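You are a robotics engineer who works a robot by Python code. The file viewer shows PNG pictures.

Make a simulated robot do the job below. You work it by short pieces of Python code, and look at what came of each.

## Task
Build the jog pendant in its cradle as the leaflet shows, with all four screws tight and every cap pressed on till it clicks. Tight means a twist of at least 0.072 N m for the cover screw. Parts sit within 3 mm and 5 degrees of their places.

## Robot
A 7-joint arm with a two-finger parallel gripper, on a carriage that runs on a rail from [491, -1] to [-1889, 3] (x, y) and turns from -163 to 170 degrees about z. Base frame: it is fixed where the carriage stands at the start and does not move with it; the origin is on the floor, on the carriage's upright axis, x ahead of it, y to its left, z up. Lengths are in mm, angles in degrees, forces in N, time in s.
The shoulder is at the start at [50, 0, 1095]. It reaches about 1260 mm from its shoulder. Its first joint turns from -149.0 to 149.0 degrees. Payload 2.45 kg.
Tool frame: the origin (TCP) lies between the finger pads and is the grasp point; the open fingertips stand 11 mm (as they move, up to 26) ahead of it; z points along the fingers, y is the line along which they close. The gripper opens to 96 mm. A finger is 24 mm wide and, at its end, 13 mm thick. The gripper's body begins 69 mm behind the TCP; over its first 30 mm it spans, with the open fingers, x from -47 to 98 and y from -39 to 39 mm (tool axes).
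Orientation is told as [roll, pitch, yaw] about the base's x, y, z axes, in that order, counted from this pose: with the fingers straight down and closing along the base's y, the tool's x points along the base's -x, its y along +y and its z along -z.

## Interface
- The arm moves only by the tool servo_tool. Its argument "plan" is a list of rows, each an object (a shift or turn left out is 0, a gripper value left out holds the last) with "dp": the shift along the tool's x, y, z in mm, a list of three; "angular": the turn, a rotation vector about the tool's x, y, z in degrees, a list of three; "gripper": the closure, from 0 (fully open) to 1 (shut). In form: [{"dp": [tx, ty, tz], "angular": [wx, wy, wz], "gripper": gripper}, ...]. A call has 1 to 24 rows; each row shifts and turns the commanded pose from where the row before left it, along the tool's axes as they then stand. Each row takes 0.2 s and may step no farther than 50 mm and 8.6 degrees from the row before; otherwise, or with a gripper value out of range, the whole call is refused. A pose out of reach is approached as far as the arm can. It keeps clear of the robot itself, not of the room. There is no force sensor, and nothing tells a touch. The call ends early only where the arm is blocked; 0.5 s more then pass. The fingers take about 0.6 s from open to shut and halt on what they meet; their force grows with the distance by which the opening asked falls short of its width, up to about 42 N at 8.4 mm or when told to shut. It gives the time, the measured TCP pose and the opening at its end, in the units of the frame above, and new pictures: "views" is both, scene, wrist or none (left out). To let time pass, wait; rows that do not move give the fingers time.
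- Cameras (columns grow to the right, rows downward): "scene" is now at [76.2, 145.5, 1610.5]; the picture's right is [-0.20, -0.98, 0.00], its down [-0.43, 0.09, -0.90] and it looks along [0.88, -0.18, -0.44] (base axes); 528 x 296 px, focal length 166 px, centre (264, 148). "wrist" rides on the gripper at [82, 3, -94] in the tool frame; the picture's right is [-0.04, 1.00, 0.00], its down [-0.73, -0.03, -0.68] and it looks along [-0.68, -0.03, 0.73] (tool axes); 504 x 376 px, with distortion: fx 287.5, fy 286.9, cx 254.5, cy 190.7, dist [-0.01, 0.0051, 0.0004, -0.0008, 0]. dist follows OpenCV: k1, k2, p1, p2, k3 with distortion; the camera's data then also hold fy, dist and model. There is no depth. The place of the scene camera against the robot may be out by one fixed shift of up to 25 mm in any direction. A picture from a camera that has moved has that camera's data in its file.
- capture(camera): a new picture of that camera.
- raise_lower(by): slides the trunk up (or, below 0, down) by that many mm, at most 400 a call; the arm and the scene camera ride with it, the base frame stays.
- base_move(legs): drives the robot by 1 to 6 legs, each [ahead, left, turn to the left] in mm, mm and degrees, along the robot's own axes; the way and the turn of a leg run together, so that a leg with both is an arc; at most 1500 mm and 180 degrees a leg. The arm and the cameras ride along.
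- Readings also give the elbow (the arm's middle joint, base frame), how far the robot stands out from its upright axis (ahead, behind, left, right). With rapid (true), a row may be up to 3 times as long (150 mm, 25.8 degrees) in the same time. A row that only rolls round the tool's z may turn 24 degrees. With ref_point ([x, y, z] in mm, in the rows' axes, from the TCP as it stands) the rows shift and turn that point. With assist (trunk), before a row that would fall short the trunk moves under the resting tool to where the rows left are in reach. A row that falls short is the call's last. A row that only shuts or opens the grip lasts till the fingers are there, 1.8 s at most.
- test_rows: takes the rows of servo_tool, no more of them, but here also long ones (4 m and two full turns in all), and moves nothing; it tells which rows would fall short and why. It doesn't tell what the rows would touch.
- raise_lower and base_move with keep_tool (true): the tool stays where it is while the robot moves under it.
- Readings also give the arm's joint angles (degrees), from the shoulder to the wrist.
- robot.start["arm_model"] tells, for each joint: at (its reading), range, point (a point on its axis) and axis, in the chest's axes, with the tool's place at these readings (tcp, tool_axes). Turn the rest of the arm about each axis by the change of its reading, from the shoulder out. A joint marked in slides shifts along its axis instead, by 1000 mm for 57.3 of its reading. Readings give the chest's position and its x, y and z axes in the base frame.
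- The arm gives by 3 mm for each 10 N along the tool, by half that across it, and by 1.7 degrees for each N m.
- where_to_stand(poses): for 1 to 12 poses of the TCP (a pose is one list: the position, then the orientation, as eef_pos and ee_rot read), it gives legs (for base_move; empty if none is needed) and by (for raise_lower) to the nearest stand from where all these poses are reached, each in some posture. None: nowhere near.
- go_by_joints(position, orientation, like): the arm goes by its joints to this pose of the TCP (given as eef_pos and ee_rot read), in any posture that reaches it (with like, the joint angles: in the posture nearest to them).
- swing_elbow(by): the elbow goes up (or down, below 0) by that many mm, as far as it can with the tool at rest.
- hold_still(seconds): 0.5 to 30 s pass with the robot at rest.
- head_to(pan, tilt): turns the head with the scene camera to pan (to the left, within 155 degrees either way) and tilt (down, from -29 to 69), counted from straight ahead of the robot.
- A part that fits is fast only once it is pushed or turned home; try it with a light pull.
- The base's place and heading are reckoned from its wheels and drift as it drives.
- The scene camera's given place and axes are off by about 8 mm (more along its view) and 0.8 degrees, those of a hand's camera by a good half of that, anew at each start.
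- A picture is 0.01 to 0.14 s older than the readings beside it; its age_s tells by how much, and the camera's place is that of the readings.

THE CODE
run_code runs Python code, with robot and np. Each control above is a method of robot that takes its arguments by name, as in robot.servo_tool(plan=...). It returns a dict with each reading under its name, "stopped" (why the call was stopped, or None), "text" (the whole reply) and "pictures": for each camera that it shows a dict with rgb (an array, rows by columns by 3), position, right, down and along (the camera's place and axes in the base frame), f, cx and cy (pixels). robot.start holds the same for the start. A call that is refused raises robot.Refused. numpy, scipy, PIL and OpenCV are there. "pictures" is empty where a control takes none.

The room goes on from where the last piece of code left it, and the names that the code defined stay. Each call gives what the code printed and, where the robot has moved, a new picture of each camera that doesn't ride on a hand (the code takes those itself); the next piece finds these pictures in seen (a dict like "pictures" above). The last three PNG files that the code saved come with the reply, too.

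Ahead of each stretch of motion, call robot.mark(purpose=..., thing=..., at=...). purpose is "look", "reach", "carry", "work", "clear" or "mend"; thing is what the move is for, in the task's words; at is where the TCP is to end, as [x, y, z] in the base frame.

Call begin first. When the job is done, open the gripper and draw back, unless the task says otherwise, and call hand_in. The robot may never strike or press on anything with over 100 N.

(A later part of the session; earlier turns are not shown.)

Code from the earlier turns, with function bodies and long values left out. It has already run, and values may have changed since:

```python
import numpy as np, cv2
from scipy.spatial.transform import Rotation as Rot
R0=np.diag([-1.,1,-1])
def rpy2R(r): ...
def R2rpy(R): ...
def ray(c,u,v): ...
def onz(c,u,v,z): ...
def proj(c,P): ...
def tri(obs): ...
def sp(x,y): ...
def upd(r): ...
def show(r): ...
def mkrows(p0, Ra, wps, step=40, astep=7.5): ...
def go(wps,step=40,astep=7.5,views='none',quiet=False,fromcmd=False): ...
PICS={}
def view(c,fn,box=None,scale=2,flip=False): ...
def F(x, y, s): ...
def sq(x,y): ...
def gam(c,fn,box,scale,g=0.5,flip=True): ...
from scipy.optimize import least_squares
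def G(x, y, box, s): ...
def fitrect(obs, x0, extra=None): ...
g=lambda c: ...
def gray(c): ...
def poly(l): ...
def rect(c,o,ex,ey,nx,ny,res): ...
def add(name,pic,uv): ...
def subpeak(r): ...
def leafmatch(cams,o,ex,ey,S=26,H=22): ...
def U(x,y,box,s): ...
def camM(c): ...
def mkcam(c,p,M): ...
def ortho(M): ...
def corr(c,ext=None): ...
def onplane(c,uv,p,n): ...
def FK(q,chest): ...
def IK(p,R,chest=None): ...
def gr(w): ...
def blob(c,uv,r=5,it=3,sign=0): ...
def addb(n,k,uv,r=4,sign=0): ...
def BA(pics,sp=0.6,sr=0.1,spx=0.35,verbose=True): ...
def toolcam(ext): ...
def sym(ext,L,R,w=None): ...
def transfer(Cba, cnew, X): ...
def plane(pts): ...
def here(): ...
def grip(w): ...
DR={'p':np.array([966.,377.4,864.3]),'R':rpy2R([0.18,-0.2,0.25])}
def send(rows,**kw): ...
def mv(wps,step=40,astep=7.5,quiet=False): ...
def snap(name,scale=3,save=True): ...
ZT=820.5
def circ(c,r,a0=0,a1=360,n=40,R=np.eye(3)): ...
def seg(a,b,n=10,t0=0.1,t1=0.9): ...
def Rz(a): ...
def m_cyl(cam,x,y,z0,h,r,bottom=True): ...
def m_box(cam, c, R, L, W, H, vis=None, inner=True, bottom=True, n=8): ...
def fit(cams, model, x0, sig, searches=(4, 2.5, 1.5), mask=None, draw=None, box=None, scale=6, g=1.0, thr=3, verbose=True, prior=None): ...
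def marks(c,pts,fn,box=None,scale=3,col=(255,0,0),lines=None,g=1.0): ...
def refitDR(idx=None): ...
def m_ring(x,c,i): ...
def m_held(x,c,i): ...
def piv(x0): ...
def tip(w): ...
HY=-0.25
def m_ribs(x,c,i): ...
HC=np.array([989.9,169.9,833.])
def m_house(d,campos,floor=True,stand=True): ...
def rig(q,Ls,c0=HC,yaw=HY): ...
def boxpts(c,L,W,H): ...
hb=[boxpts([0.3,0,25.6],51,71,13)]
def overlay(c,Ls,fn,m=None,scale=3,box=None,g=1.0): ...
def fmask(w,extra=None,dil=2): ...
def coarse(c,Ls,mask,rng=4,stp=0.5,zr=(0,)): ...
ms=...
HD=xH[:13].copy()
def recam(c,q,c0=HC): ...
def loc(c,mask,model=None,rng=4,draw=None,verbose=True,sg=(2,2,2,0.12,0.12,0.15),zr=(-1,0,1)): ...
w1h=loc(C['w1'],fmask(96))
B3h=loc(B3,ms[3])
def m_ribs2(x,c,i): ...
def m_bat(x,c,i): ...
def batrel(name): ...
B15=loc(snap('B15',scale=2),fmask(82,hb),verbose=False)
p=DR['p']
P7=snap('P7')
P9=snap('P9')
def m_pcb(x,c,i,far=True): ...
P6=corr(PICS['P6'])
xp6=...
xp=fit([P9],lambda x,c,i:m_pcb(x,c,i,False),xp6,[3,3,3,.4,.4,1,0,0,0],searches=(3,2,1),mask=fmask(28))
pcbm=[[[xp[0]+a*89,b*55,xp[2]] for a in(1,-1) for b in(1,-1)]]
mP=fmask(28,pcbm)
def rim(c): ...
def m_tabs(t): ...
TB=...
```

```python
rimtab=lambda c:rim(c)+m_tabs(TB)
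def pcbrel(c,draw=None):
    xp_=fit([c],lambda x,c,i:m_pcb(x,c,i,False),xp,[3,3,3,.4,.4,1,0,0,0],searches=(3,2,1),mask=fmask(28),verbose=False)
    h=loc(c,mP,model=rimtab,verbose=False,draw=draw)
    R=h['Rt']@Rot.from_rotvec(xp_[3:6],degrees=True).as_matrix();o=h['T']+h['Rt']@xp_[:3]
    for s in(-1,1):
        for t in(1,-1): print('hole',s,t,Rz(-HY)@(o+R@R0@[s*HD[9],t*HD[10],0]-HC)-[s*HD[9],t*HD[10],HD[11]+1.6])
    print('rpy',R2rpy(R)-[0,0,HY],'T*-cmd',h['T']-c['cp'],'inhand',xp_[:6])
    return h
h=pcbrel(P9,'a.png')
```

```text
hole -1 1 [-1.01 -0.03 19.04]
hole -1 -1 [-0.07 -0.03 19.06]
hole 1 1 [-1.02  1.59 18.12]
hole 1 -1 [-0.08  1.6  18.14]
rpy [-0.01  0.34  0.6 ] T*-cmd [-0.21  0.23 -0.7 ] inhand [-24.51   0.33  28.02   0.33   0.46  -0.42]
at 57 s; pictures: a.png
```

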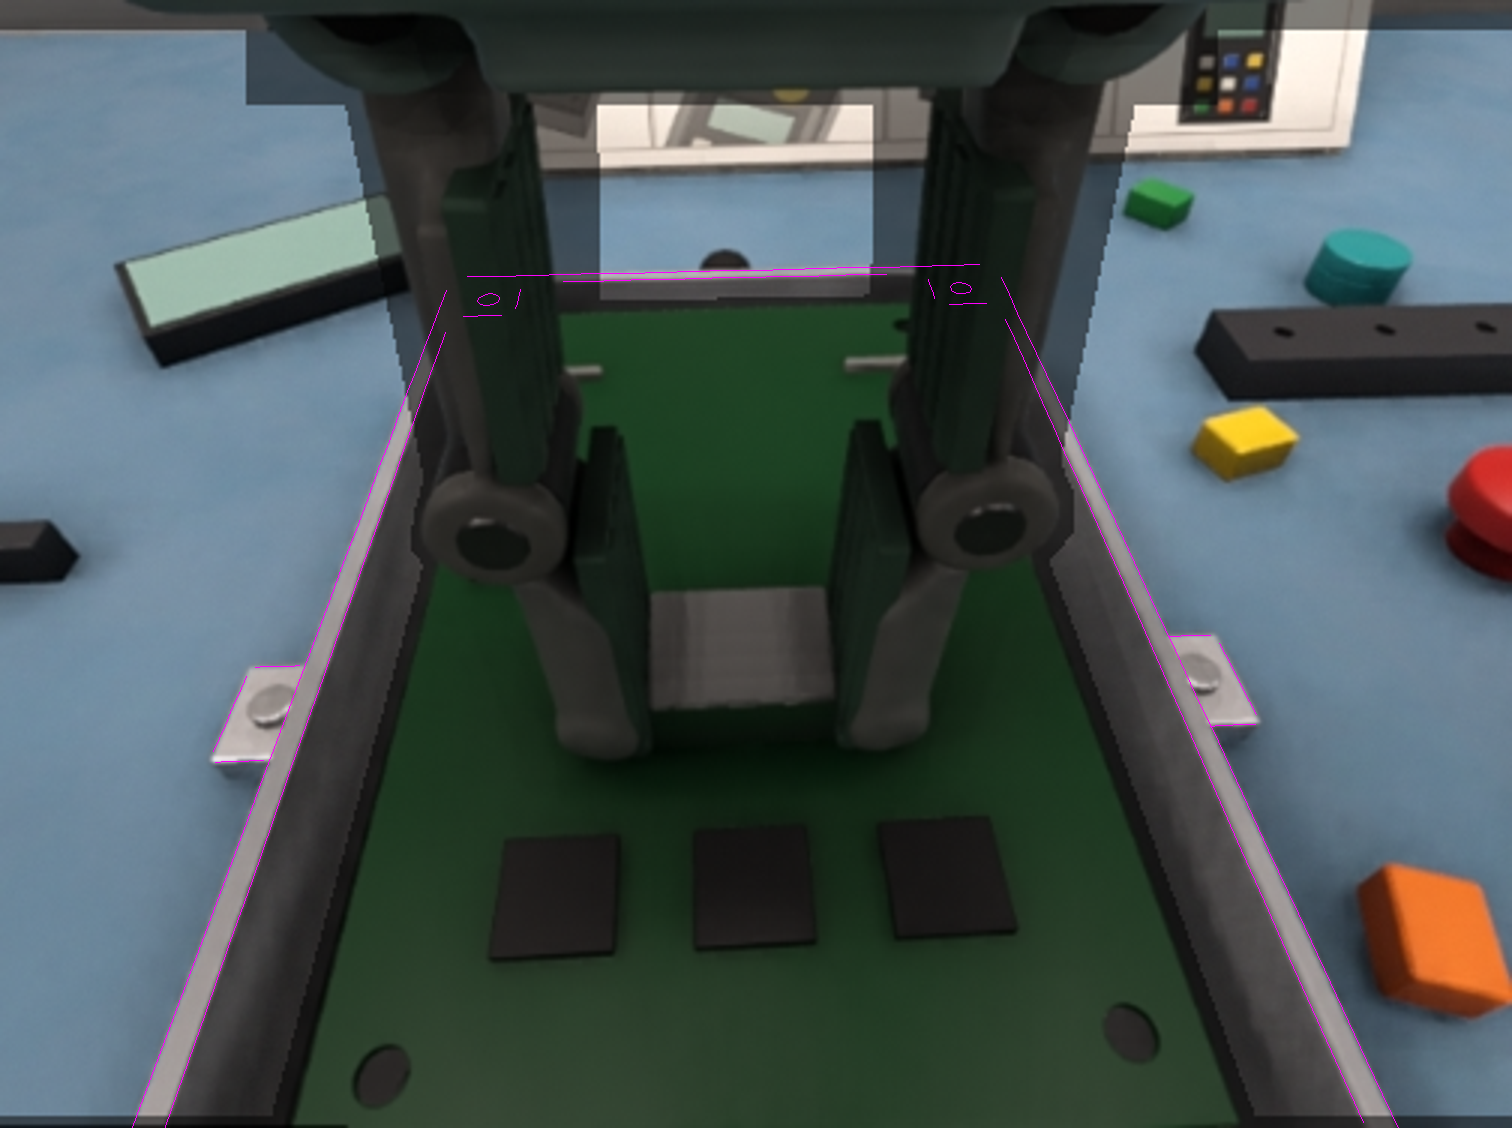

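```python
mv([(DR['p']+[0.55,-0.5,-9.5],Rz(-0.6)@DR['R'],None,5)])
P10=snap('P10',scale=2);h=pcbrel(P10)
```

```text
t 57.8 T [966.42 168.33 886.16] [ 0.18 -0.05 -0.8 ] open 28.4 | T-cmd [ 0.87 -1.17 -1.34] [ 0.18 -0.05  0.05] eef-cmd [ 0.05 -0.6   0.3 ] j [-16.2, 90.8, 4.0, 4.4, 0.1, -90.7, 16.9]
hole -1 1 [0.56 0.11 9.76]
hole -1 -1 [0.56 0.11 9.71]
hole 1 1 [0.55 0.11 8.38]
hole 1 -1 [0.56 0.11 8.33]
rpy [0.03 0.51 0.  ] T*-cmd [ 0.37  0.27 -0.69] inhand [-24.54   0.37  28.02   0.34   0.5   -0.46]
at 58 s; pictures: scene, P10.png
```

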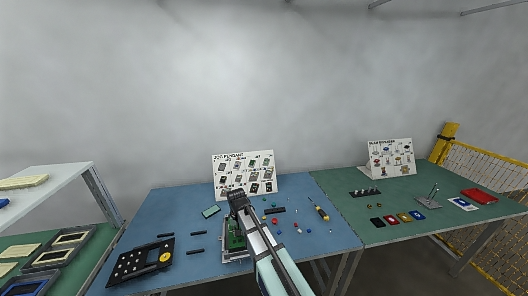

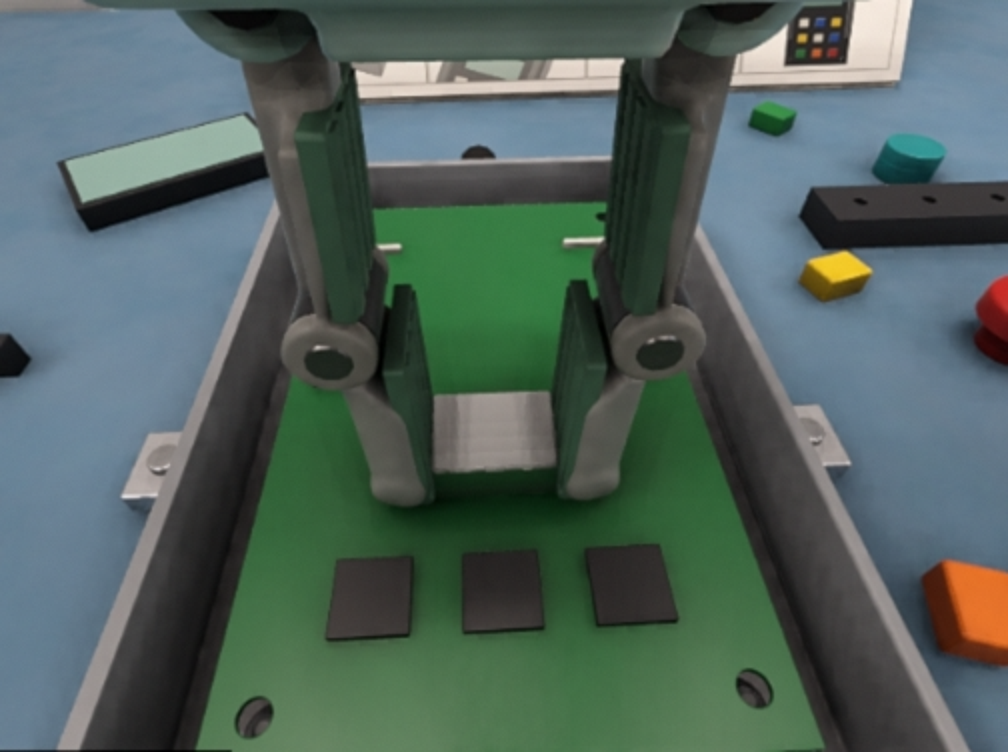

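```python
mv([(DR['p']+[-0.45,-0.1,-4],None,None,4),(DR['p']+[-0.45,-0.1,-9.3],None,None,2.7)])
P11=snap('P11',scale=2);h=pcbrel(P11)
```

```text
t 59.0 T [964.56 167.06 877.48] [ 0.2  -0.13 -0.67] open 28.4 | T-cmd [-0.54 -2.34 -0.72] [ 0.2  -0.13  0.18] eef-cmd [-1.5 -2.   0.3] j [-16.2, 90.0, 4.0, 4.3, 0.1, -89.8, 16.9]
hole -1 1 [-0.15 -0.51  1.26]
hole -1 -1 [-0.31 -0.51  1.35]
hole 1 1 [-0.15 -0.79  0.09]
hole 1 -1 [-0.32 -0.79  0.18]
rpy [-0.06  0.43 -0.11] T*-cmd [-0.05 -0.32  0.29] inhand [-24.59   0.29  28.06   0.44   0.49  -0.35]
at 59 s; pictures: scene, P11.png
```

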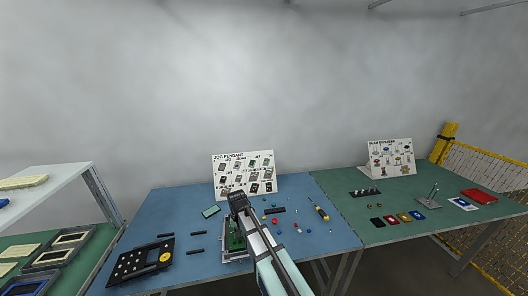

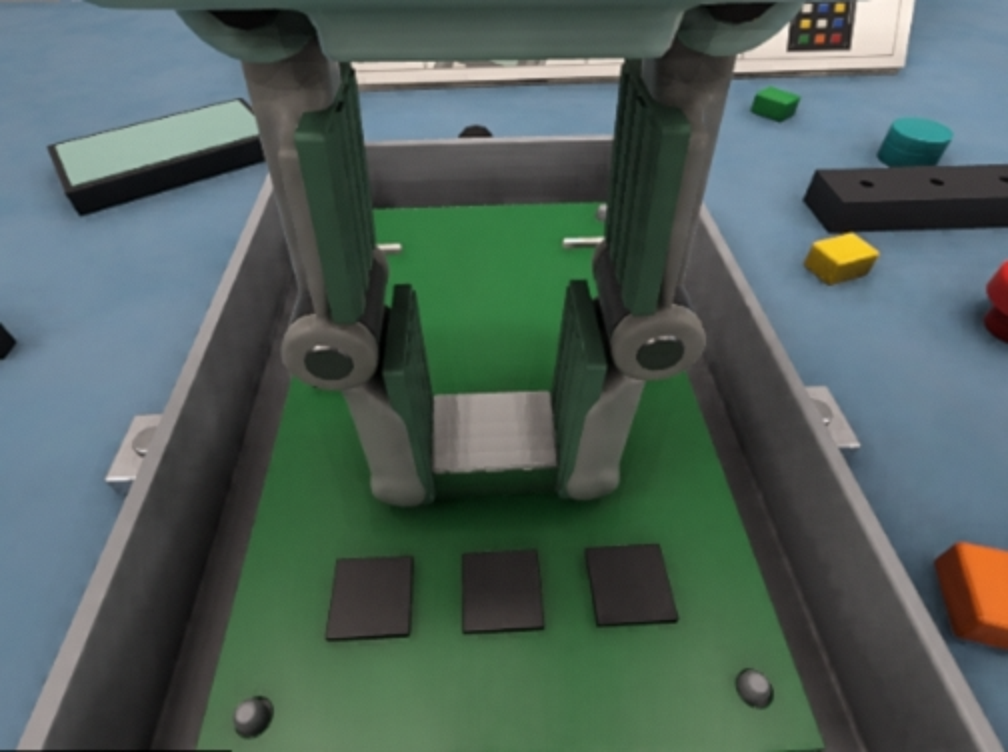

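```python
robot.mark(purpose='clear',thing='board',at=[965,170,915])
grip(44)
P12=snap('P12',scale=2)
h=loc(P12,fmask(44,pcbm),model=rimtab,verbose=False)
xp_=fit([h],m_pcb,xp,[3,3,3,1,1,1,0,0,0],searches=(3,2,1),mask=fmask(44))
R=h['Rt']@Rot.from_rotvec(xp_[3:6],degrees=True).as_matrix();o=h['T']+h['Rt']@xp_[:3]
print(Rz(-HY)@(o-HC),R2rpy(R)-[0,0,HY])
robot.mark(purpose='reach',thing='display',at=[1179,326,849])
p=DR['p']
mv([(p+[0,0,22],None,None,22),([985,185,925],rpy2R([0,0,-6]),gr(60)),([1177,328,900],rpy2R([0,0,-56.9]),gr(72))])
D1=snap('D1')
```

```text
opening 44.1 
fit [-24.55   0.59  27.03   1.25   0.33  -0.33 178.85 107.23   3.31] sd [0.04 0.05 0.06 0.14 0.04 0.04 0.   0.   0.  ] n 85 med|e| 0.28
[-0.16 -0.05 17.34] [-0.84  0.16 -0.15]
t 62.1 T [1174.91  326.51  900.26] [  0.11  -0.19 -56.94] open 72.1 | T-cmd [-2.09 -1.49  0.26] [-0.1  -0.19 -0.04] eef-cmd [-1.7 -0.5  1. ] j [-22.5, 91.5, 11.2, 11.6, -0.2, -91.3, 79.4]
at 62 s; pictures: scene, P12.png, D1.png
```

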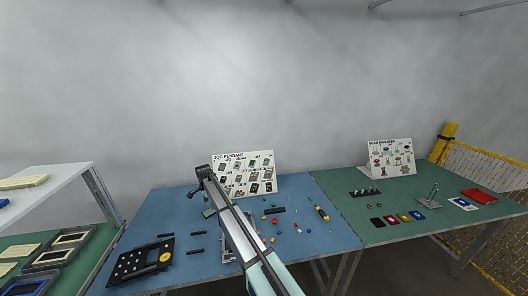

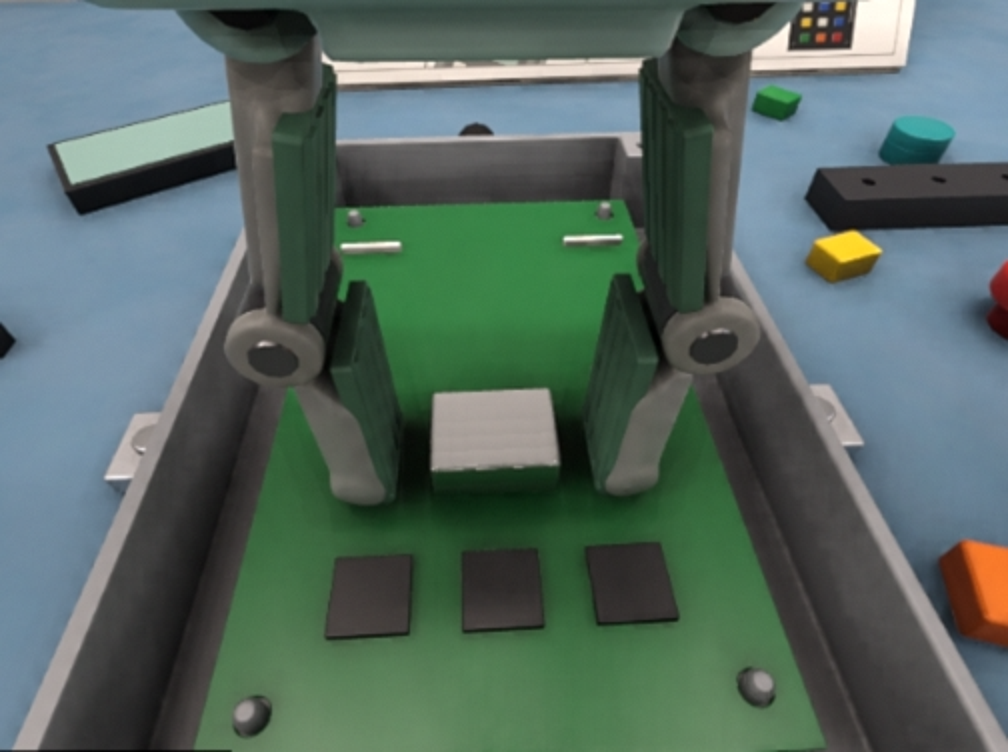

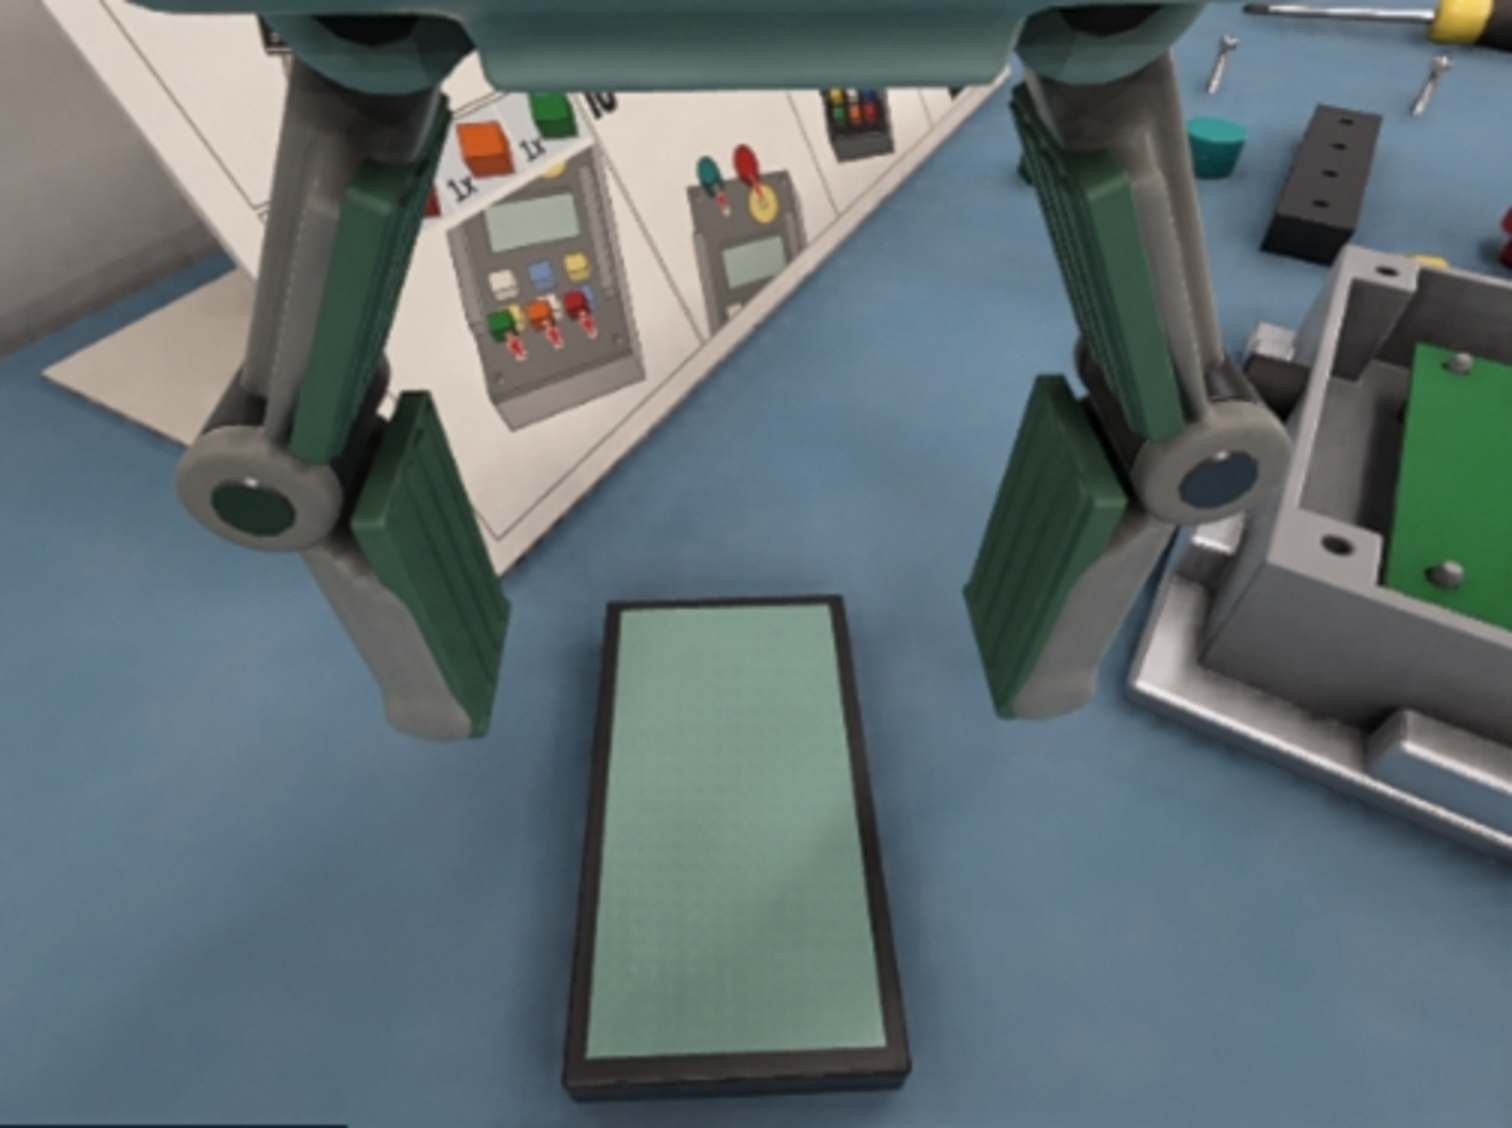

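```python
def cmdcam(c,a=0.7):
    # camera placed by a blend of command and reading (the reading has ~0.8 mm of noise)
    d=dict(c);sh=a*(c['cp']-c['T'])+(1-a)*np.array([0,1.4,0.5]);d['position']=c['position']+sh;d['T']=c['T']+sh;return d
def m_disp(c,o,R,d,bottom=True):
    L,W,H,l,w=d
    return m_box(c,o,R,L,W,H,inner=False,bottom=bottom)+m_box(c,o,R,l,w,H,vis=[0]*4)
D1c=cmdcam(D1)
pp=np.mean([onz(D1c,*F(*a,3),832.5) for a in [(622,610),(829,604),(886,1046),(586,1058)]],0)
xd=fit([D1c],lambda x,c,i:m_disp(c,x[:3],Rz(x[3]),x[4:]),[pp[0],pp[1],ZT,-57,98,54,12,91,48],[3,3,0,2,3,3,1,3,3],draw='a.png')
zz=ZT+4.5+tip(54)
Rd=rpy2R([0,0,xd[3]])
mv([([xd[0],xd[1],zz+16],Rd,gr(68)),([xd[0],xd[1],zz],Rd,None,8)])
D2=snap('D2',scale=2)
xd2=fit([D2],lambda x,c,i:m_disp(c,x[:3],Rz(x[3]),x[4:]),xd,[3,3,1,2,0,0,0,0,0]);print(D2['Rt'].T@(xd2[:3]-D2['T']))
```

```text
fit [1179.24  327.88  820.5   -57.38   97.59   54.57   14.36   90.98   47.68] sd [0.2  0.31 0.   0.11 0.73 0.29 0.75 0.43 0.26] n 64 med|e| 0.14
t 63.2 T [1178.2   326.73  849.03] [  0.16  -0.16 -57.3 ] open 67.8 | T-cmd [-1.04 -1.15 -0.12] [-0.05 -0.22  0.08] eef-cmd [-1.34  0.32  0.65] j [-22.5, 88.0, 11.3, 11.6, -0.2, -87.9, 79.8]
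fit [1178.6   326.3   819.29  -57.36   97.59   54.57   14.36   90.98   47.68] sd [0.04 0.05 0.1  0.09 0.   0.   0.   0.   0.  ] n 64 med|e| 0.18
[-0.49  0.02 29.74]
at 63 s; pictures: scene, a.png, D2.png
```

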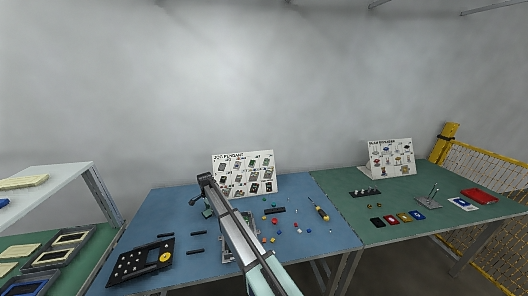

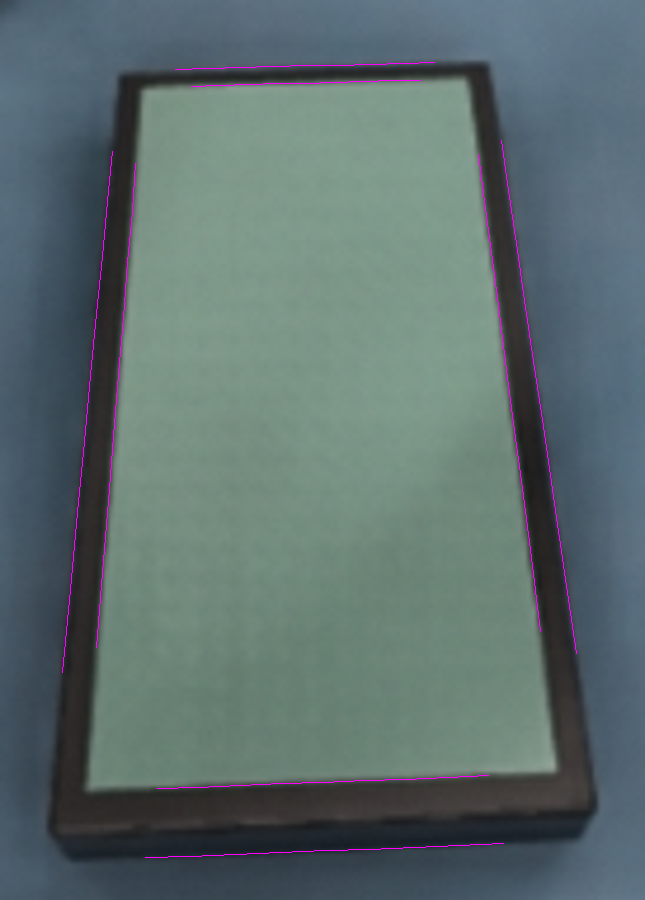

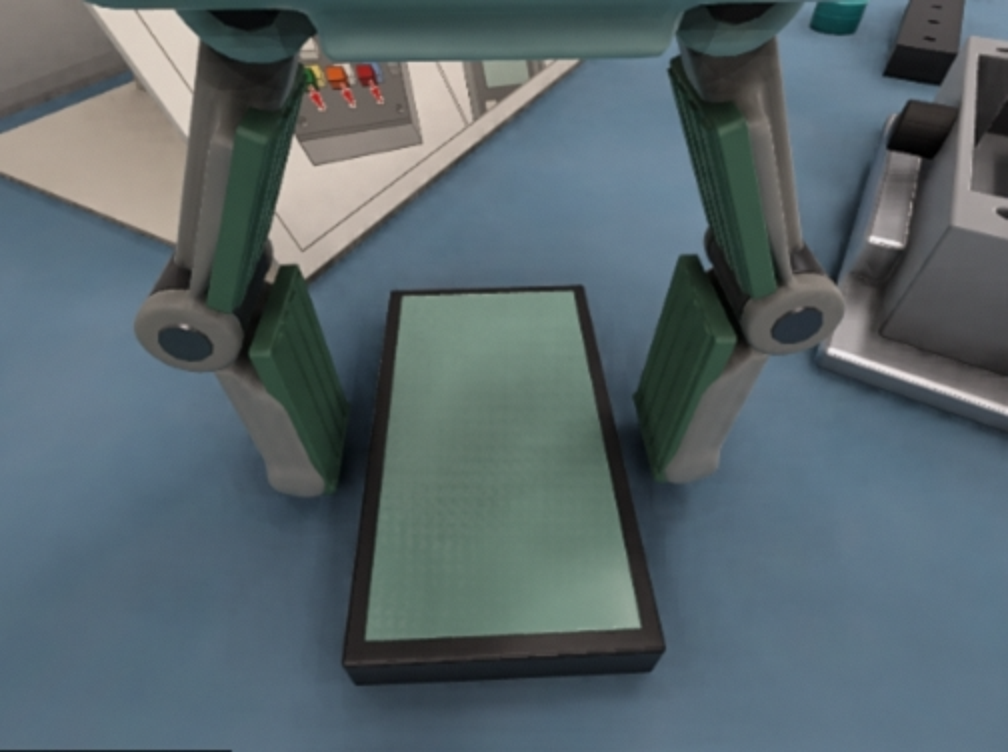

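```python
P1=corr(PICS['P1']);P2=corr(PICS['P2'])
xp1=fit([P1],m_pcb,[-25.5,0,111.6,0,0,-0.9,178.85,107.23,3.31],[3,3,3,1,1,1,0,0,0],searches=(5,3,2,1),mask=fmask(56,dil=0))
xp7=fit([P7],m_pcb,[-23.5,0,59,0,0,0,178.85,107.23,3.31],[3,3,3,1,1,1,0,0,0],searches=(5,3,2,1),mask=fmask(48,dil=0))
def m_guides(g,c,o,R):
    uc,au,av,th,h,v0,v1,ul=g;L=[]
    for s in(1,-1):
        for t in(1,-1): L+=m_box(c,o+R@[uc+s*au,t*(v0+v1)/2,0],R,th,v1-v0,h,inner=False,n=5)
        L+=m_box(c,o+R@[uc,s*av,0],R,2*ul,th,h,inner=False,n=5)
    return L
def pose_of(c,x): return c['T']+c['Rt']@x[:3],c['Rt']@Rot.from_rotvec(x[3:6],degrees=True).as_matrix()@R0
o,R=pose_of(P1,xp1)
print(np.array([R.T@(onplane(P1,F(*a,3),o+2*R[:,2],R[:,2])-o) for a in [(820,597),(885,595),(846,775),(924,772),(546,792),(626,790),(908,628),(931,724)]]))
ps=[pose_of(P1,xp1),pose_of(P7,xp7),pose_of(P6,xp6)]
GD=fit([P1,P7,P6],lambda x,c,i:m_guides(x,c,*ps[i]),[35,29,50.5,2,2.8,26,46,16],[3,2,2,.3,.3,2,2,3],searches=(3,2,1),mask=[fmask(56,dil=0),fmask(48,dil=0),fmask(44,dil=0)],draw='a.png',thr=6)
grip(0)
robot.mark(purpose='carry',thing='display',at=[1025,170,879])
p=DR['p'];Rt=rpy2R([0,0,-90+HY])
mv([(p+[0,0,20],None,None,20),(p+[-12,-10,70],rpy2R([0,0,-61])),([HC[0]+GD[0]+8,178,917],Rt),([HC[0]+GD[0],169.7,905],Rt),([HC[0]+GD[0],169.7,894],Rt,None,6)])
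D3=snap('D3')
```

```text
fit [-24.59   0.86 110.68   2.38   1.18  -0.65 178.85 107.23   3.31] sd [0.48 0.07 0.22 0.21 0.25 0.07 0.   0.   0.  ] n 69 med|e| 0.16
fit [-23.67   0.38  59.32  -0.03   0.74  -0.59 178.85 107.23   3.31] sd [0.06 0.06 0.09 0.17 0.06 0.05 0.   0.   0.  ] n 66 med|e| 0.09
[[ 60.25 -28.11   2.  ]
 [ 59.33 -47.34   2.  ]
 [  1.14 -27.94   2.  ]
 [  0.48 -47.38   2.  ]
 [  2.07  47.18   2.  ]
 [  1.14  27.1    2.  ]
 [ 46.35 -51.8    2.  ]
 [ 14.15 -51.9    2.  ]]
fit [32.8  30.2  51.3   1.23  2.16 27.9  46.01 13.49] sd [0.1  0.07 0.18 0.19 0.17 0.05 0.12 0.18] n 147 med|e| 0.25
opening 56.1 
t 67.1 T [1020.04  167.39  892.71] [  0.27   0.05 -90.07] open 56.1 | T-cmd [-2.66 -2.31 -1.29] [ 0.05 -0.27  0.18] eef-cmd [-0.1 -1.3 -0.5] j [-14.8, 91.3, 5.6, 5.9, 0.0, -91.0, 104.9]
at 67 s; pictures: scene, a.png, D3.png
```

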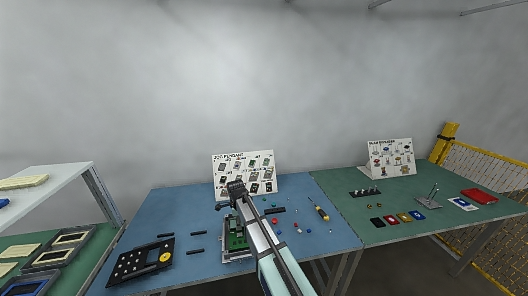

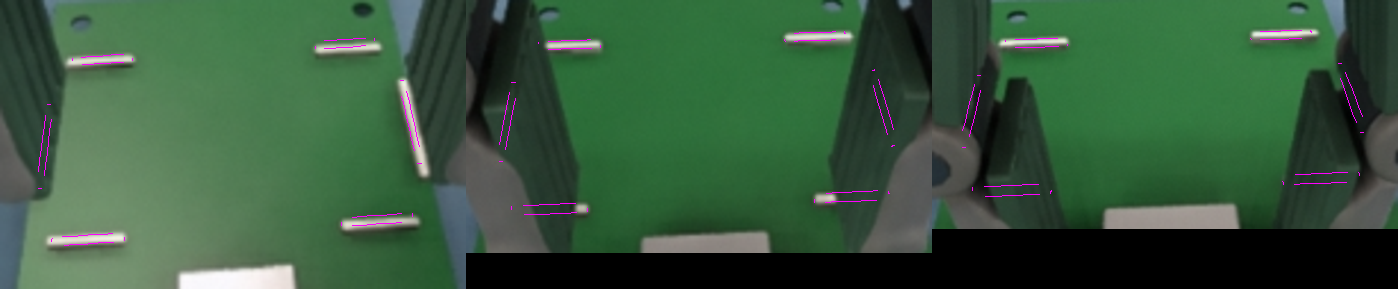

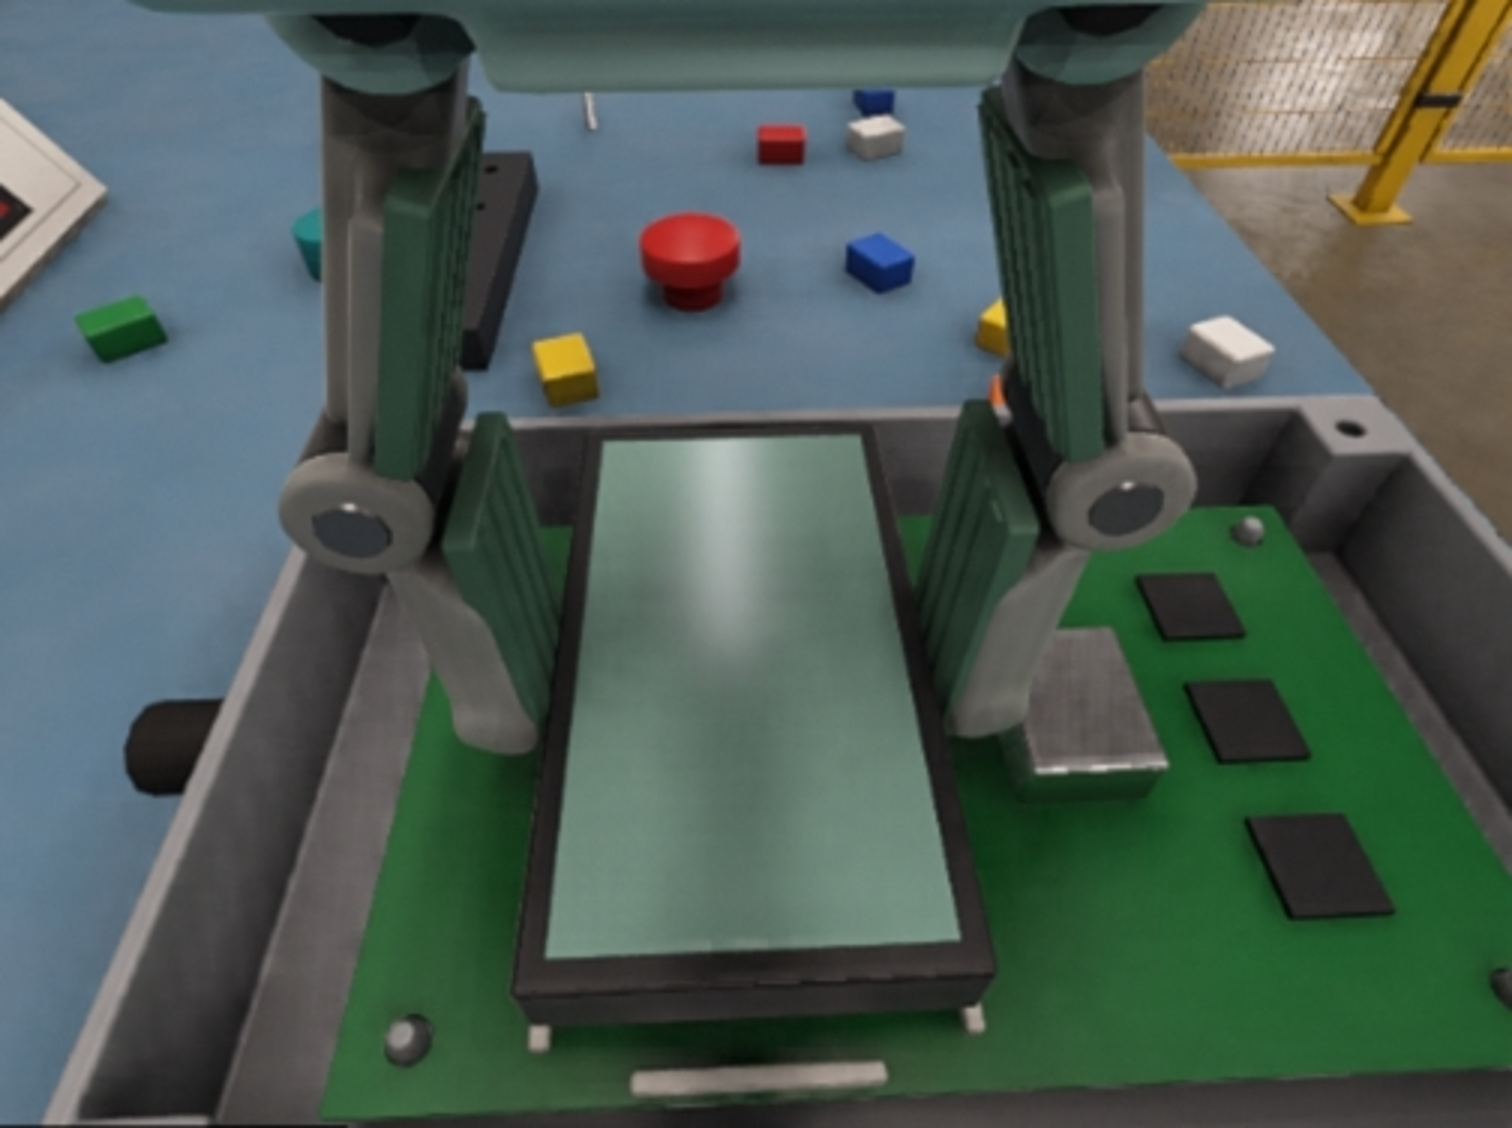

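```python
PC0=np.array([82.4,3.2,-91.9]);EXT=np.array([-4.3,-0.3,3.8,0.16,0.09,0.2])
def cmdcam(c,a=0.7):
    d=dict(c);sh=a*(c['cp']-c['T']);d['position']=c['position']+sh;d['T']=c['T']+sh;return d
D3=corr(PICS['D3']);print(D3['T']-D3['cp'])
dm=[boxpts([-0.5,0,30],101,57,14)]
mD=fmask(56,dm)
def m_dh(x,c,i):
    o,R=pose_of(c,x);return m_disp(c,o,R,x[6:])
xdh=fit([D3],m_dh,[-0.5,0,29.7,0,0,0,99.5,55.7,12.5,92.7,48.6],[3,3,3,.3,.3,1,2,0,1,2,2],searches=(4,2,1),mask=fmask(56,dil=0),draw='b.png',scale=4)
h=loc(cmdcam(D3),mD,model=rim,draw='a.png')
o,R=pose_of(h,xdh);print('display',Rz(-HY)@(o-HC),R2rpy(R@R0)-[0,0,HY])
zp=HC[2]+16.7
print(np.array([Rz(-HY)@(onz(h,*F(*a,3),zp+2.5)-HC) for a in [(540,1036),(974,1017),(633,1078),(885,1068)]]))
print('pcb corners',np.array([Rz(-HY)@(onz(h,*F(*a,3),zp)-HC) for a in [(320,1118),(1273,507),(408,1040)]]))
```

```text
[-1.46 -1.51 -0.89]
fit [-1.08  0.03 30.97  0.15  0.07  0.14 97.87 55.7  13.13 97.49 49.14] sd [0.28 0.06 0.73 0.24 0.24 0.1  0.5  0.   0.62 0.48 0.19] n 57 med|e| 0.1
fit [ 2.14  1.02  0.1  -0.04  0.11  0.02] sd [0.13 0.16 0.12 0.1  0.08 0.09] n 65 med|e| 0.2
  T* [1020.    168.18  893.69] [  0.38   0.09 -90.09] T*-cmd [-2.69 -1.52 -0.31]
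display [30.35 -2.62 29.72] [  0.22   0.16 -89.98]
[[59.44 44.67 19.2 ]
 [ 0.3  44.72 19.2 ]
 [46.61 50.16 19.2 ]
 [13.38 50.34 19.2 ]]
pcb corners [[ 87.58  52.67  16.7 ]
 [-87.91 -54.14  16.7 ]
 [ 78.1   43.87  16.7 ]]
at 67 s; pictures: b.png, a.png
```

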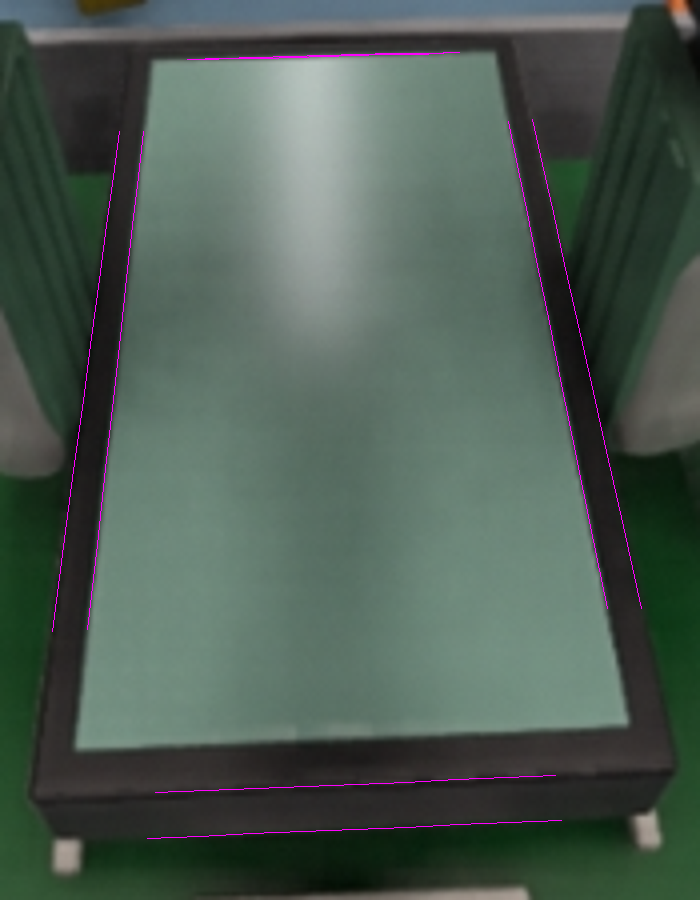

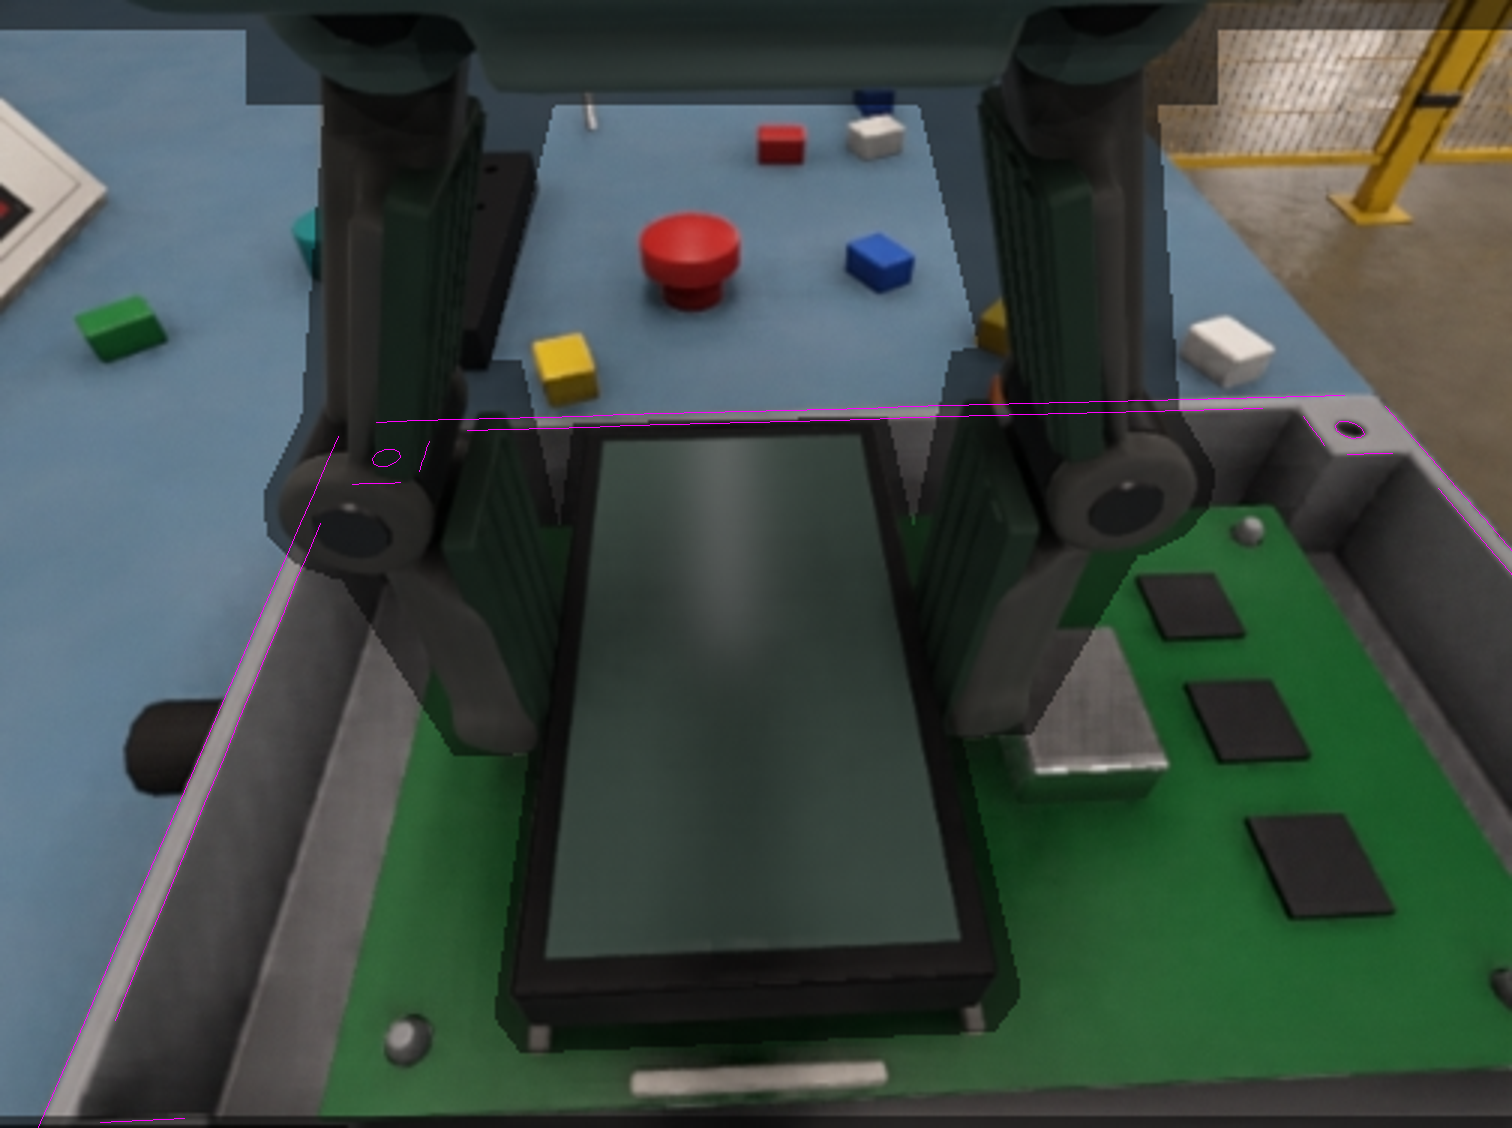

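```python
k=56.0/54.57
cs=[F(*a,3) for a in [(602,441),(861,434),(959,940),(546,958)]]
def res(x):
    o,R=pose_of(D3,np.r_[x[:3],0,0,x[3]]);l,w=90.98*k,47.68*k
    return (proj(D3,np.array([[l/2,w/2,12],[l/2,-w/2,12],[-l/2,-w/2,12],[-l/2,w/2,12]])@R.T+o)-cs).ravel()
s=least_squares(res,[0,0,30,0]);print(s.x,s.fun)
xdh=fit([D3],m_dh,[*s.x[:3],0,0,s.x[3],97.59*k,56,12,90.98*k,47.68*k],[3,3,3,.2,.2,1,1,0,1,1,1],searches=(1.5,1,1),mask=fmask(56,dil=0),draw='b.png',scale=4)
o,R=pose_of(h,xdh);print('display',Rz(-HY)@(o-HC),R2rpy(R@R0)-[0,0,HY])
def m_g2(x,c,i):
    uc,vc,yaw,au,av,th,hh,v1,ul=x;R=Rz(HY+yaw);o=HC+Rz(HY)@[uc,vc,16.7]
    L=m_box(c,o+R@[0,av,0],R,2*ul,th,hh,inner=False,n=8)
    for s in(1,-1): L+=m_box(c,o+R@[s*au,v1-2,0],R,th,4,hh,inner=False,n=3)[0:]
    return L
GD2=fit([h],m_g2,[29.9,-0.7,0,29.55,51,2.2,2.8,47,16.6],[2,0,0.3,1,2,.3,.2,2,1],searches=(2,1),mask=fmask(56,[boxpts([0,0,30],97,55,12)],dil=0),draw='a.png',thr=8)
```

```text
[-2.9   0.12 29.63  0.17] [-0.25 -0.09  0.51 -0.4  -0.6  -0.07  0.44  0.37]
fit [ -2.81   0.03  29.07   0.08  -0.1    0.17 102.24  56.    11.53  93.48  48.98] sd [0.23 0.05 0.69 0.18 0.17 0.1  0.42 0.   0.62 0.35 0.16] n 58 med|e| 0.1
display [30.34 -4.35 31.61] [  0.3   -0.01 -90.01]
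fit [30.   -0.7  -0.04 29.7  51.36  2.36  2.81 46.56 16.73] sd [0.1  0.   0.11 0.07 0.04 0.08 0.2  0.07 0.05] n 45 med|e| 0.11
at 67 s; pictures: b.png, a.png
```

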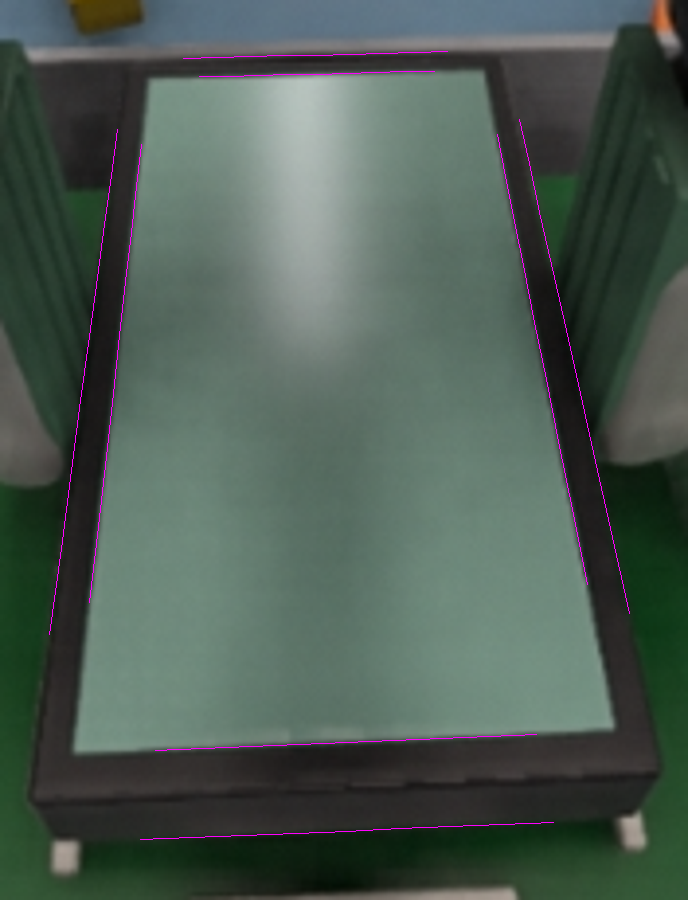

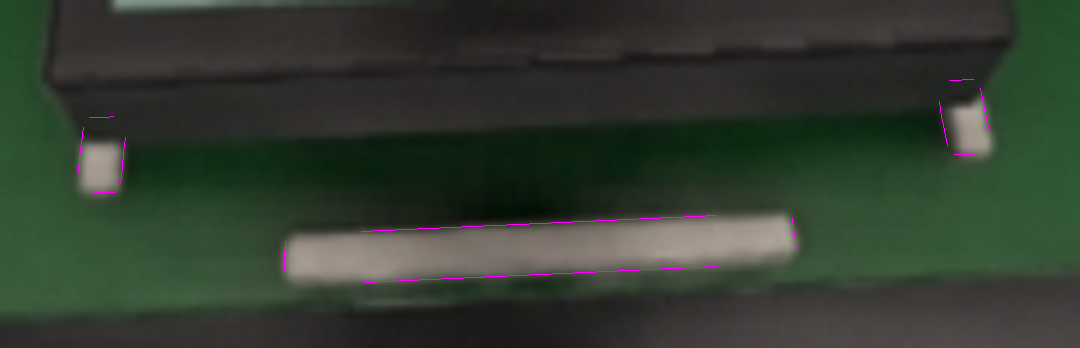

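```python
xdh[6]=100.4;xdh[8]=12;xdh[2]=29.5
def drel(name,draw=None):
    c=snap(name,save=False);h=loc(cmdcam(c),mD,model=rim,verbose=False)
    x=fit([c],m_dh,xdh,[1,1,1,.15,.15,.5,0,0,0,0,0],searches=(1.5,1),mask=fmask(56,dil=0),verbose=False)
    g=fit([h],lambda x,c,i:m_g2(x,c,i)[:4],GD2,[2,2,0.1,0,0,0,0,0,0],searches=(2,1),mask=fmask(56,[boxpts([-2.8,0,29.5],100,56,12)],dil=0),thr=8,verbose=False)
    o,R=pose_of(h,x);e=Rz(-HY)@(o-HC)
    print(name,'dx',round(e[0]-g[0],2),'near gap',round(g[1]+g[4]-1.05-(e[1]+50.2),2),'height',round(e[2]-16.7,2),R2rpy(R@R0)-[0,0,HY-90],'ribs',g[:2],'T*-cmd',h['T']-c['cp'],'inhand',x[:3])
    if draw: marks(c,[],draw,(150,2,360,90),7,g=0.6)
mv([(DR['p']+[-0.3,3.2,-10.2],None,None,5)],quiet=True)
drel('D4','a.png')
```

```text
D4 dx 0.06 near gap 0.59 height 4.75 [0.24 0.08 0.08] ribs [29.95 -0.47] T*-cmd [-2.71 -1.42  0.17] inhand [-2.67  0.04 29.51]
at 68 s; pictures: scene, a.png
```

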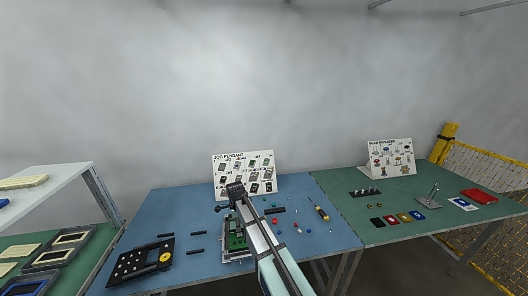

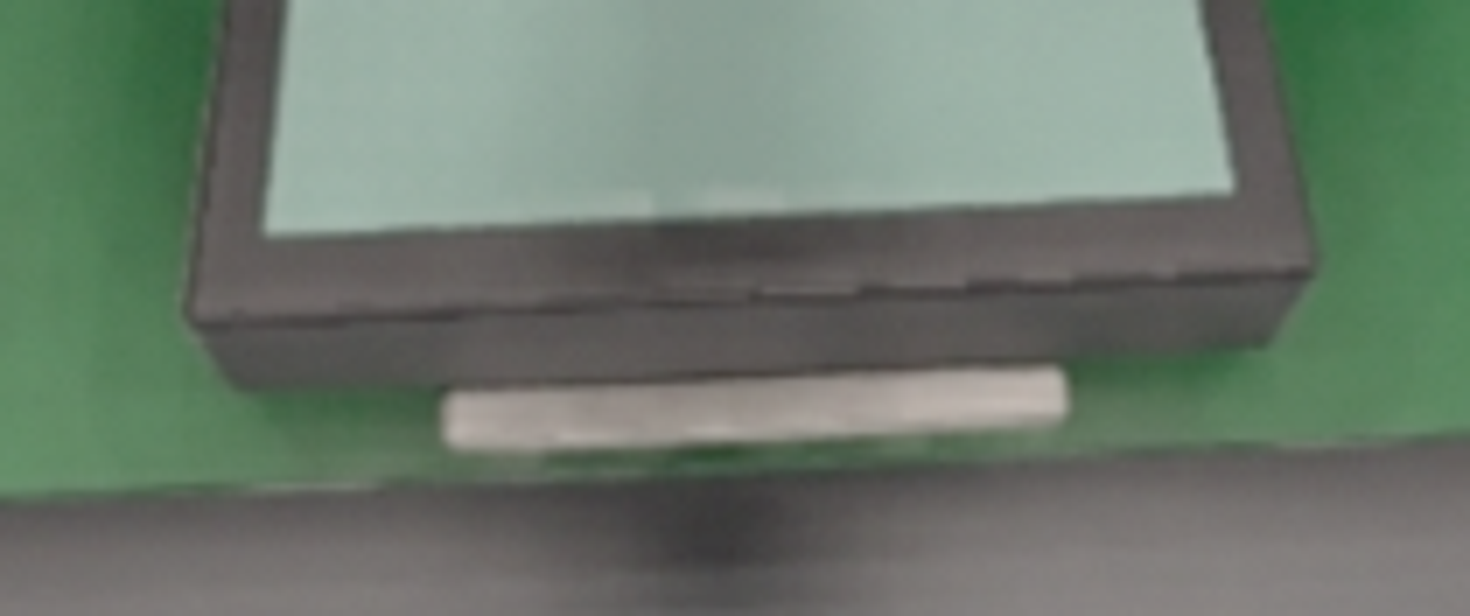

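```python
mv([(DR['p']+[0,-0.45,-1.3],None),(DR['p']+[0,-0.45,-5.6],None,None,2.2)],quiet=True)
drel('D5','a.png')
```

```text
D5 dx 0.09 near gap 0.15 height 2.42 [0.3  0.55 0.15] ribs [29.65 -0.56] T*-cmd [-2.98 -0.8   3.55] inhand [-2.75  0.02 29.61]
at 69 s; pictures: scene, a.png
```

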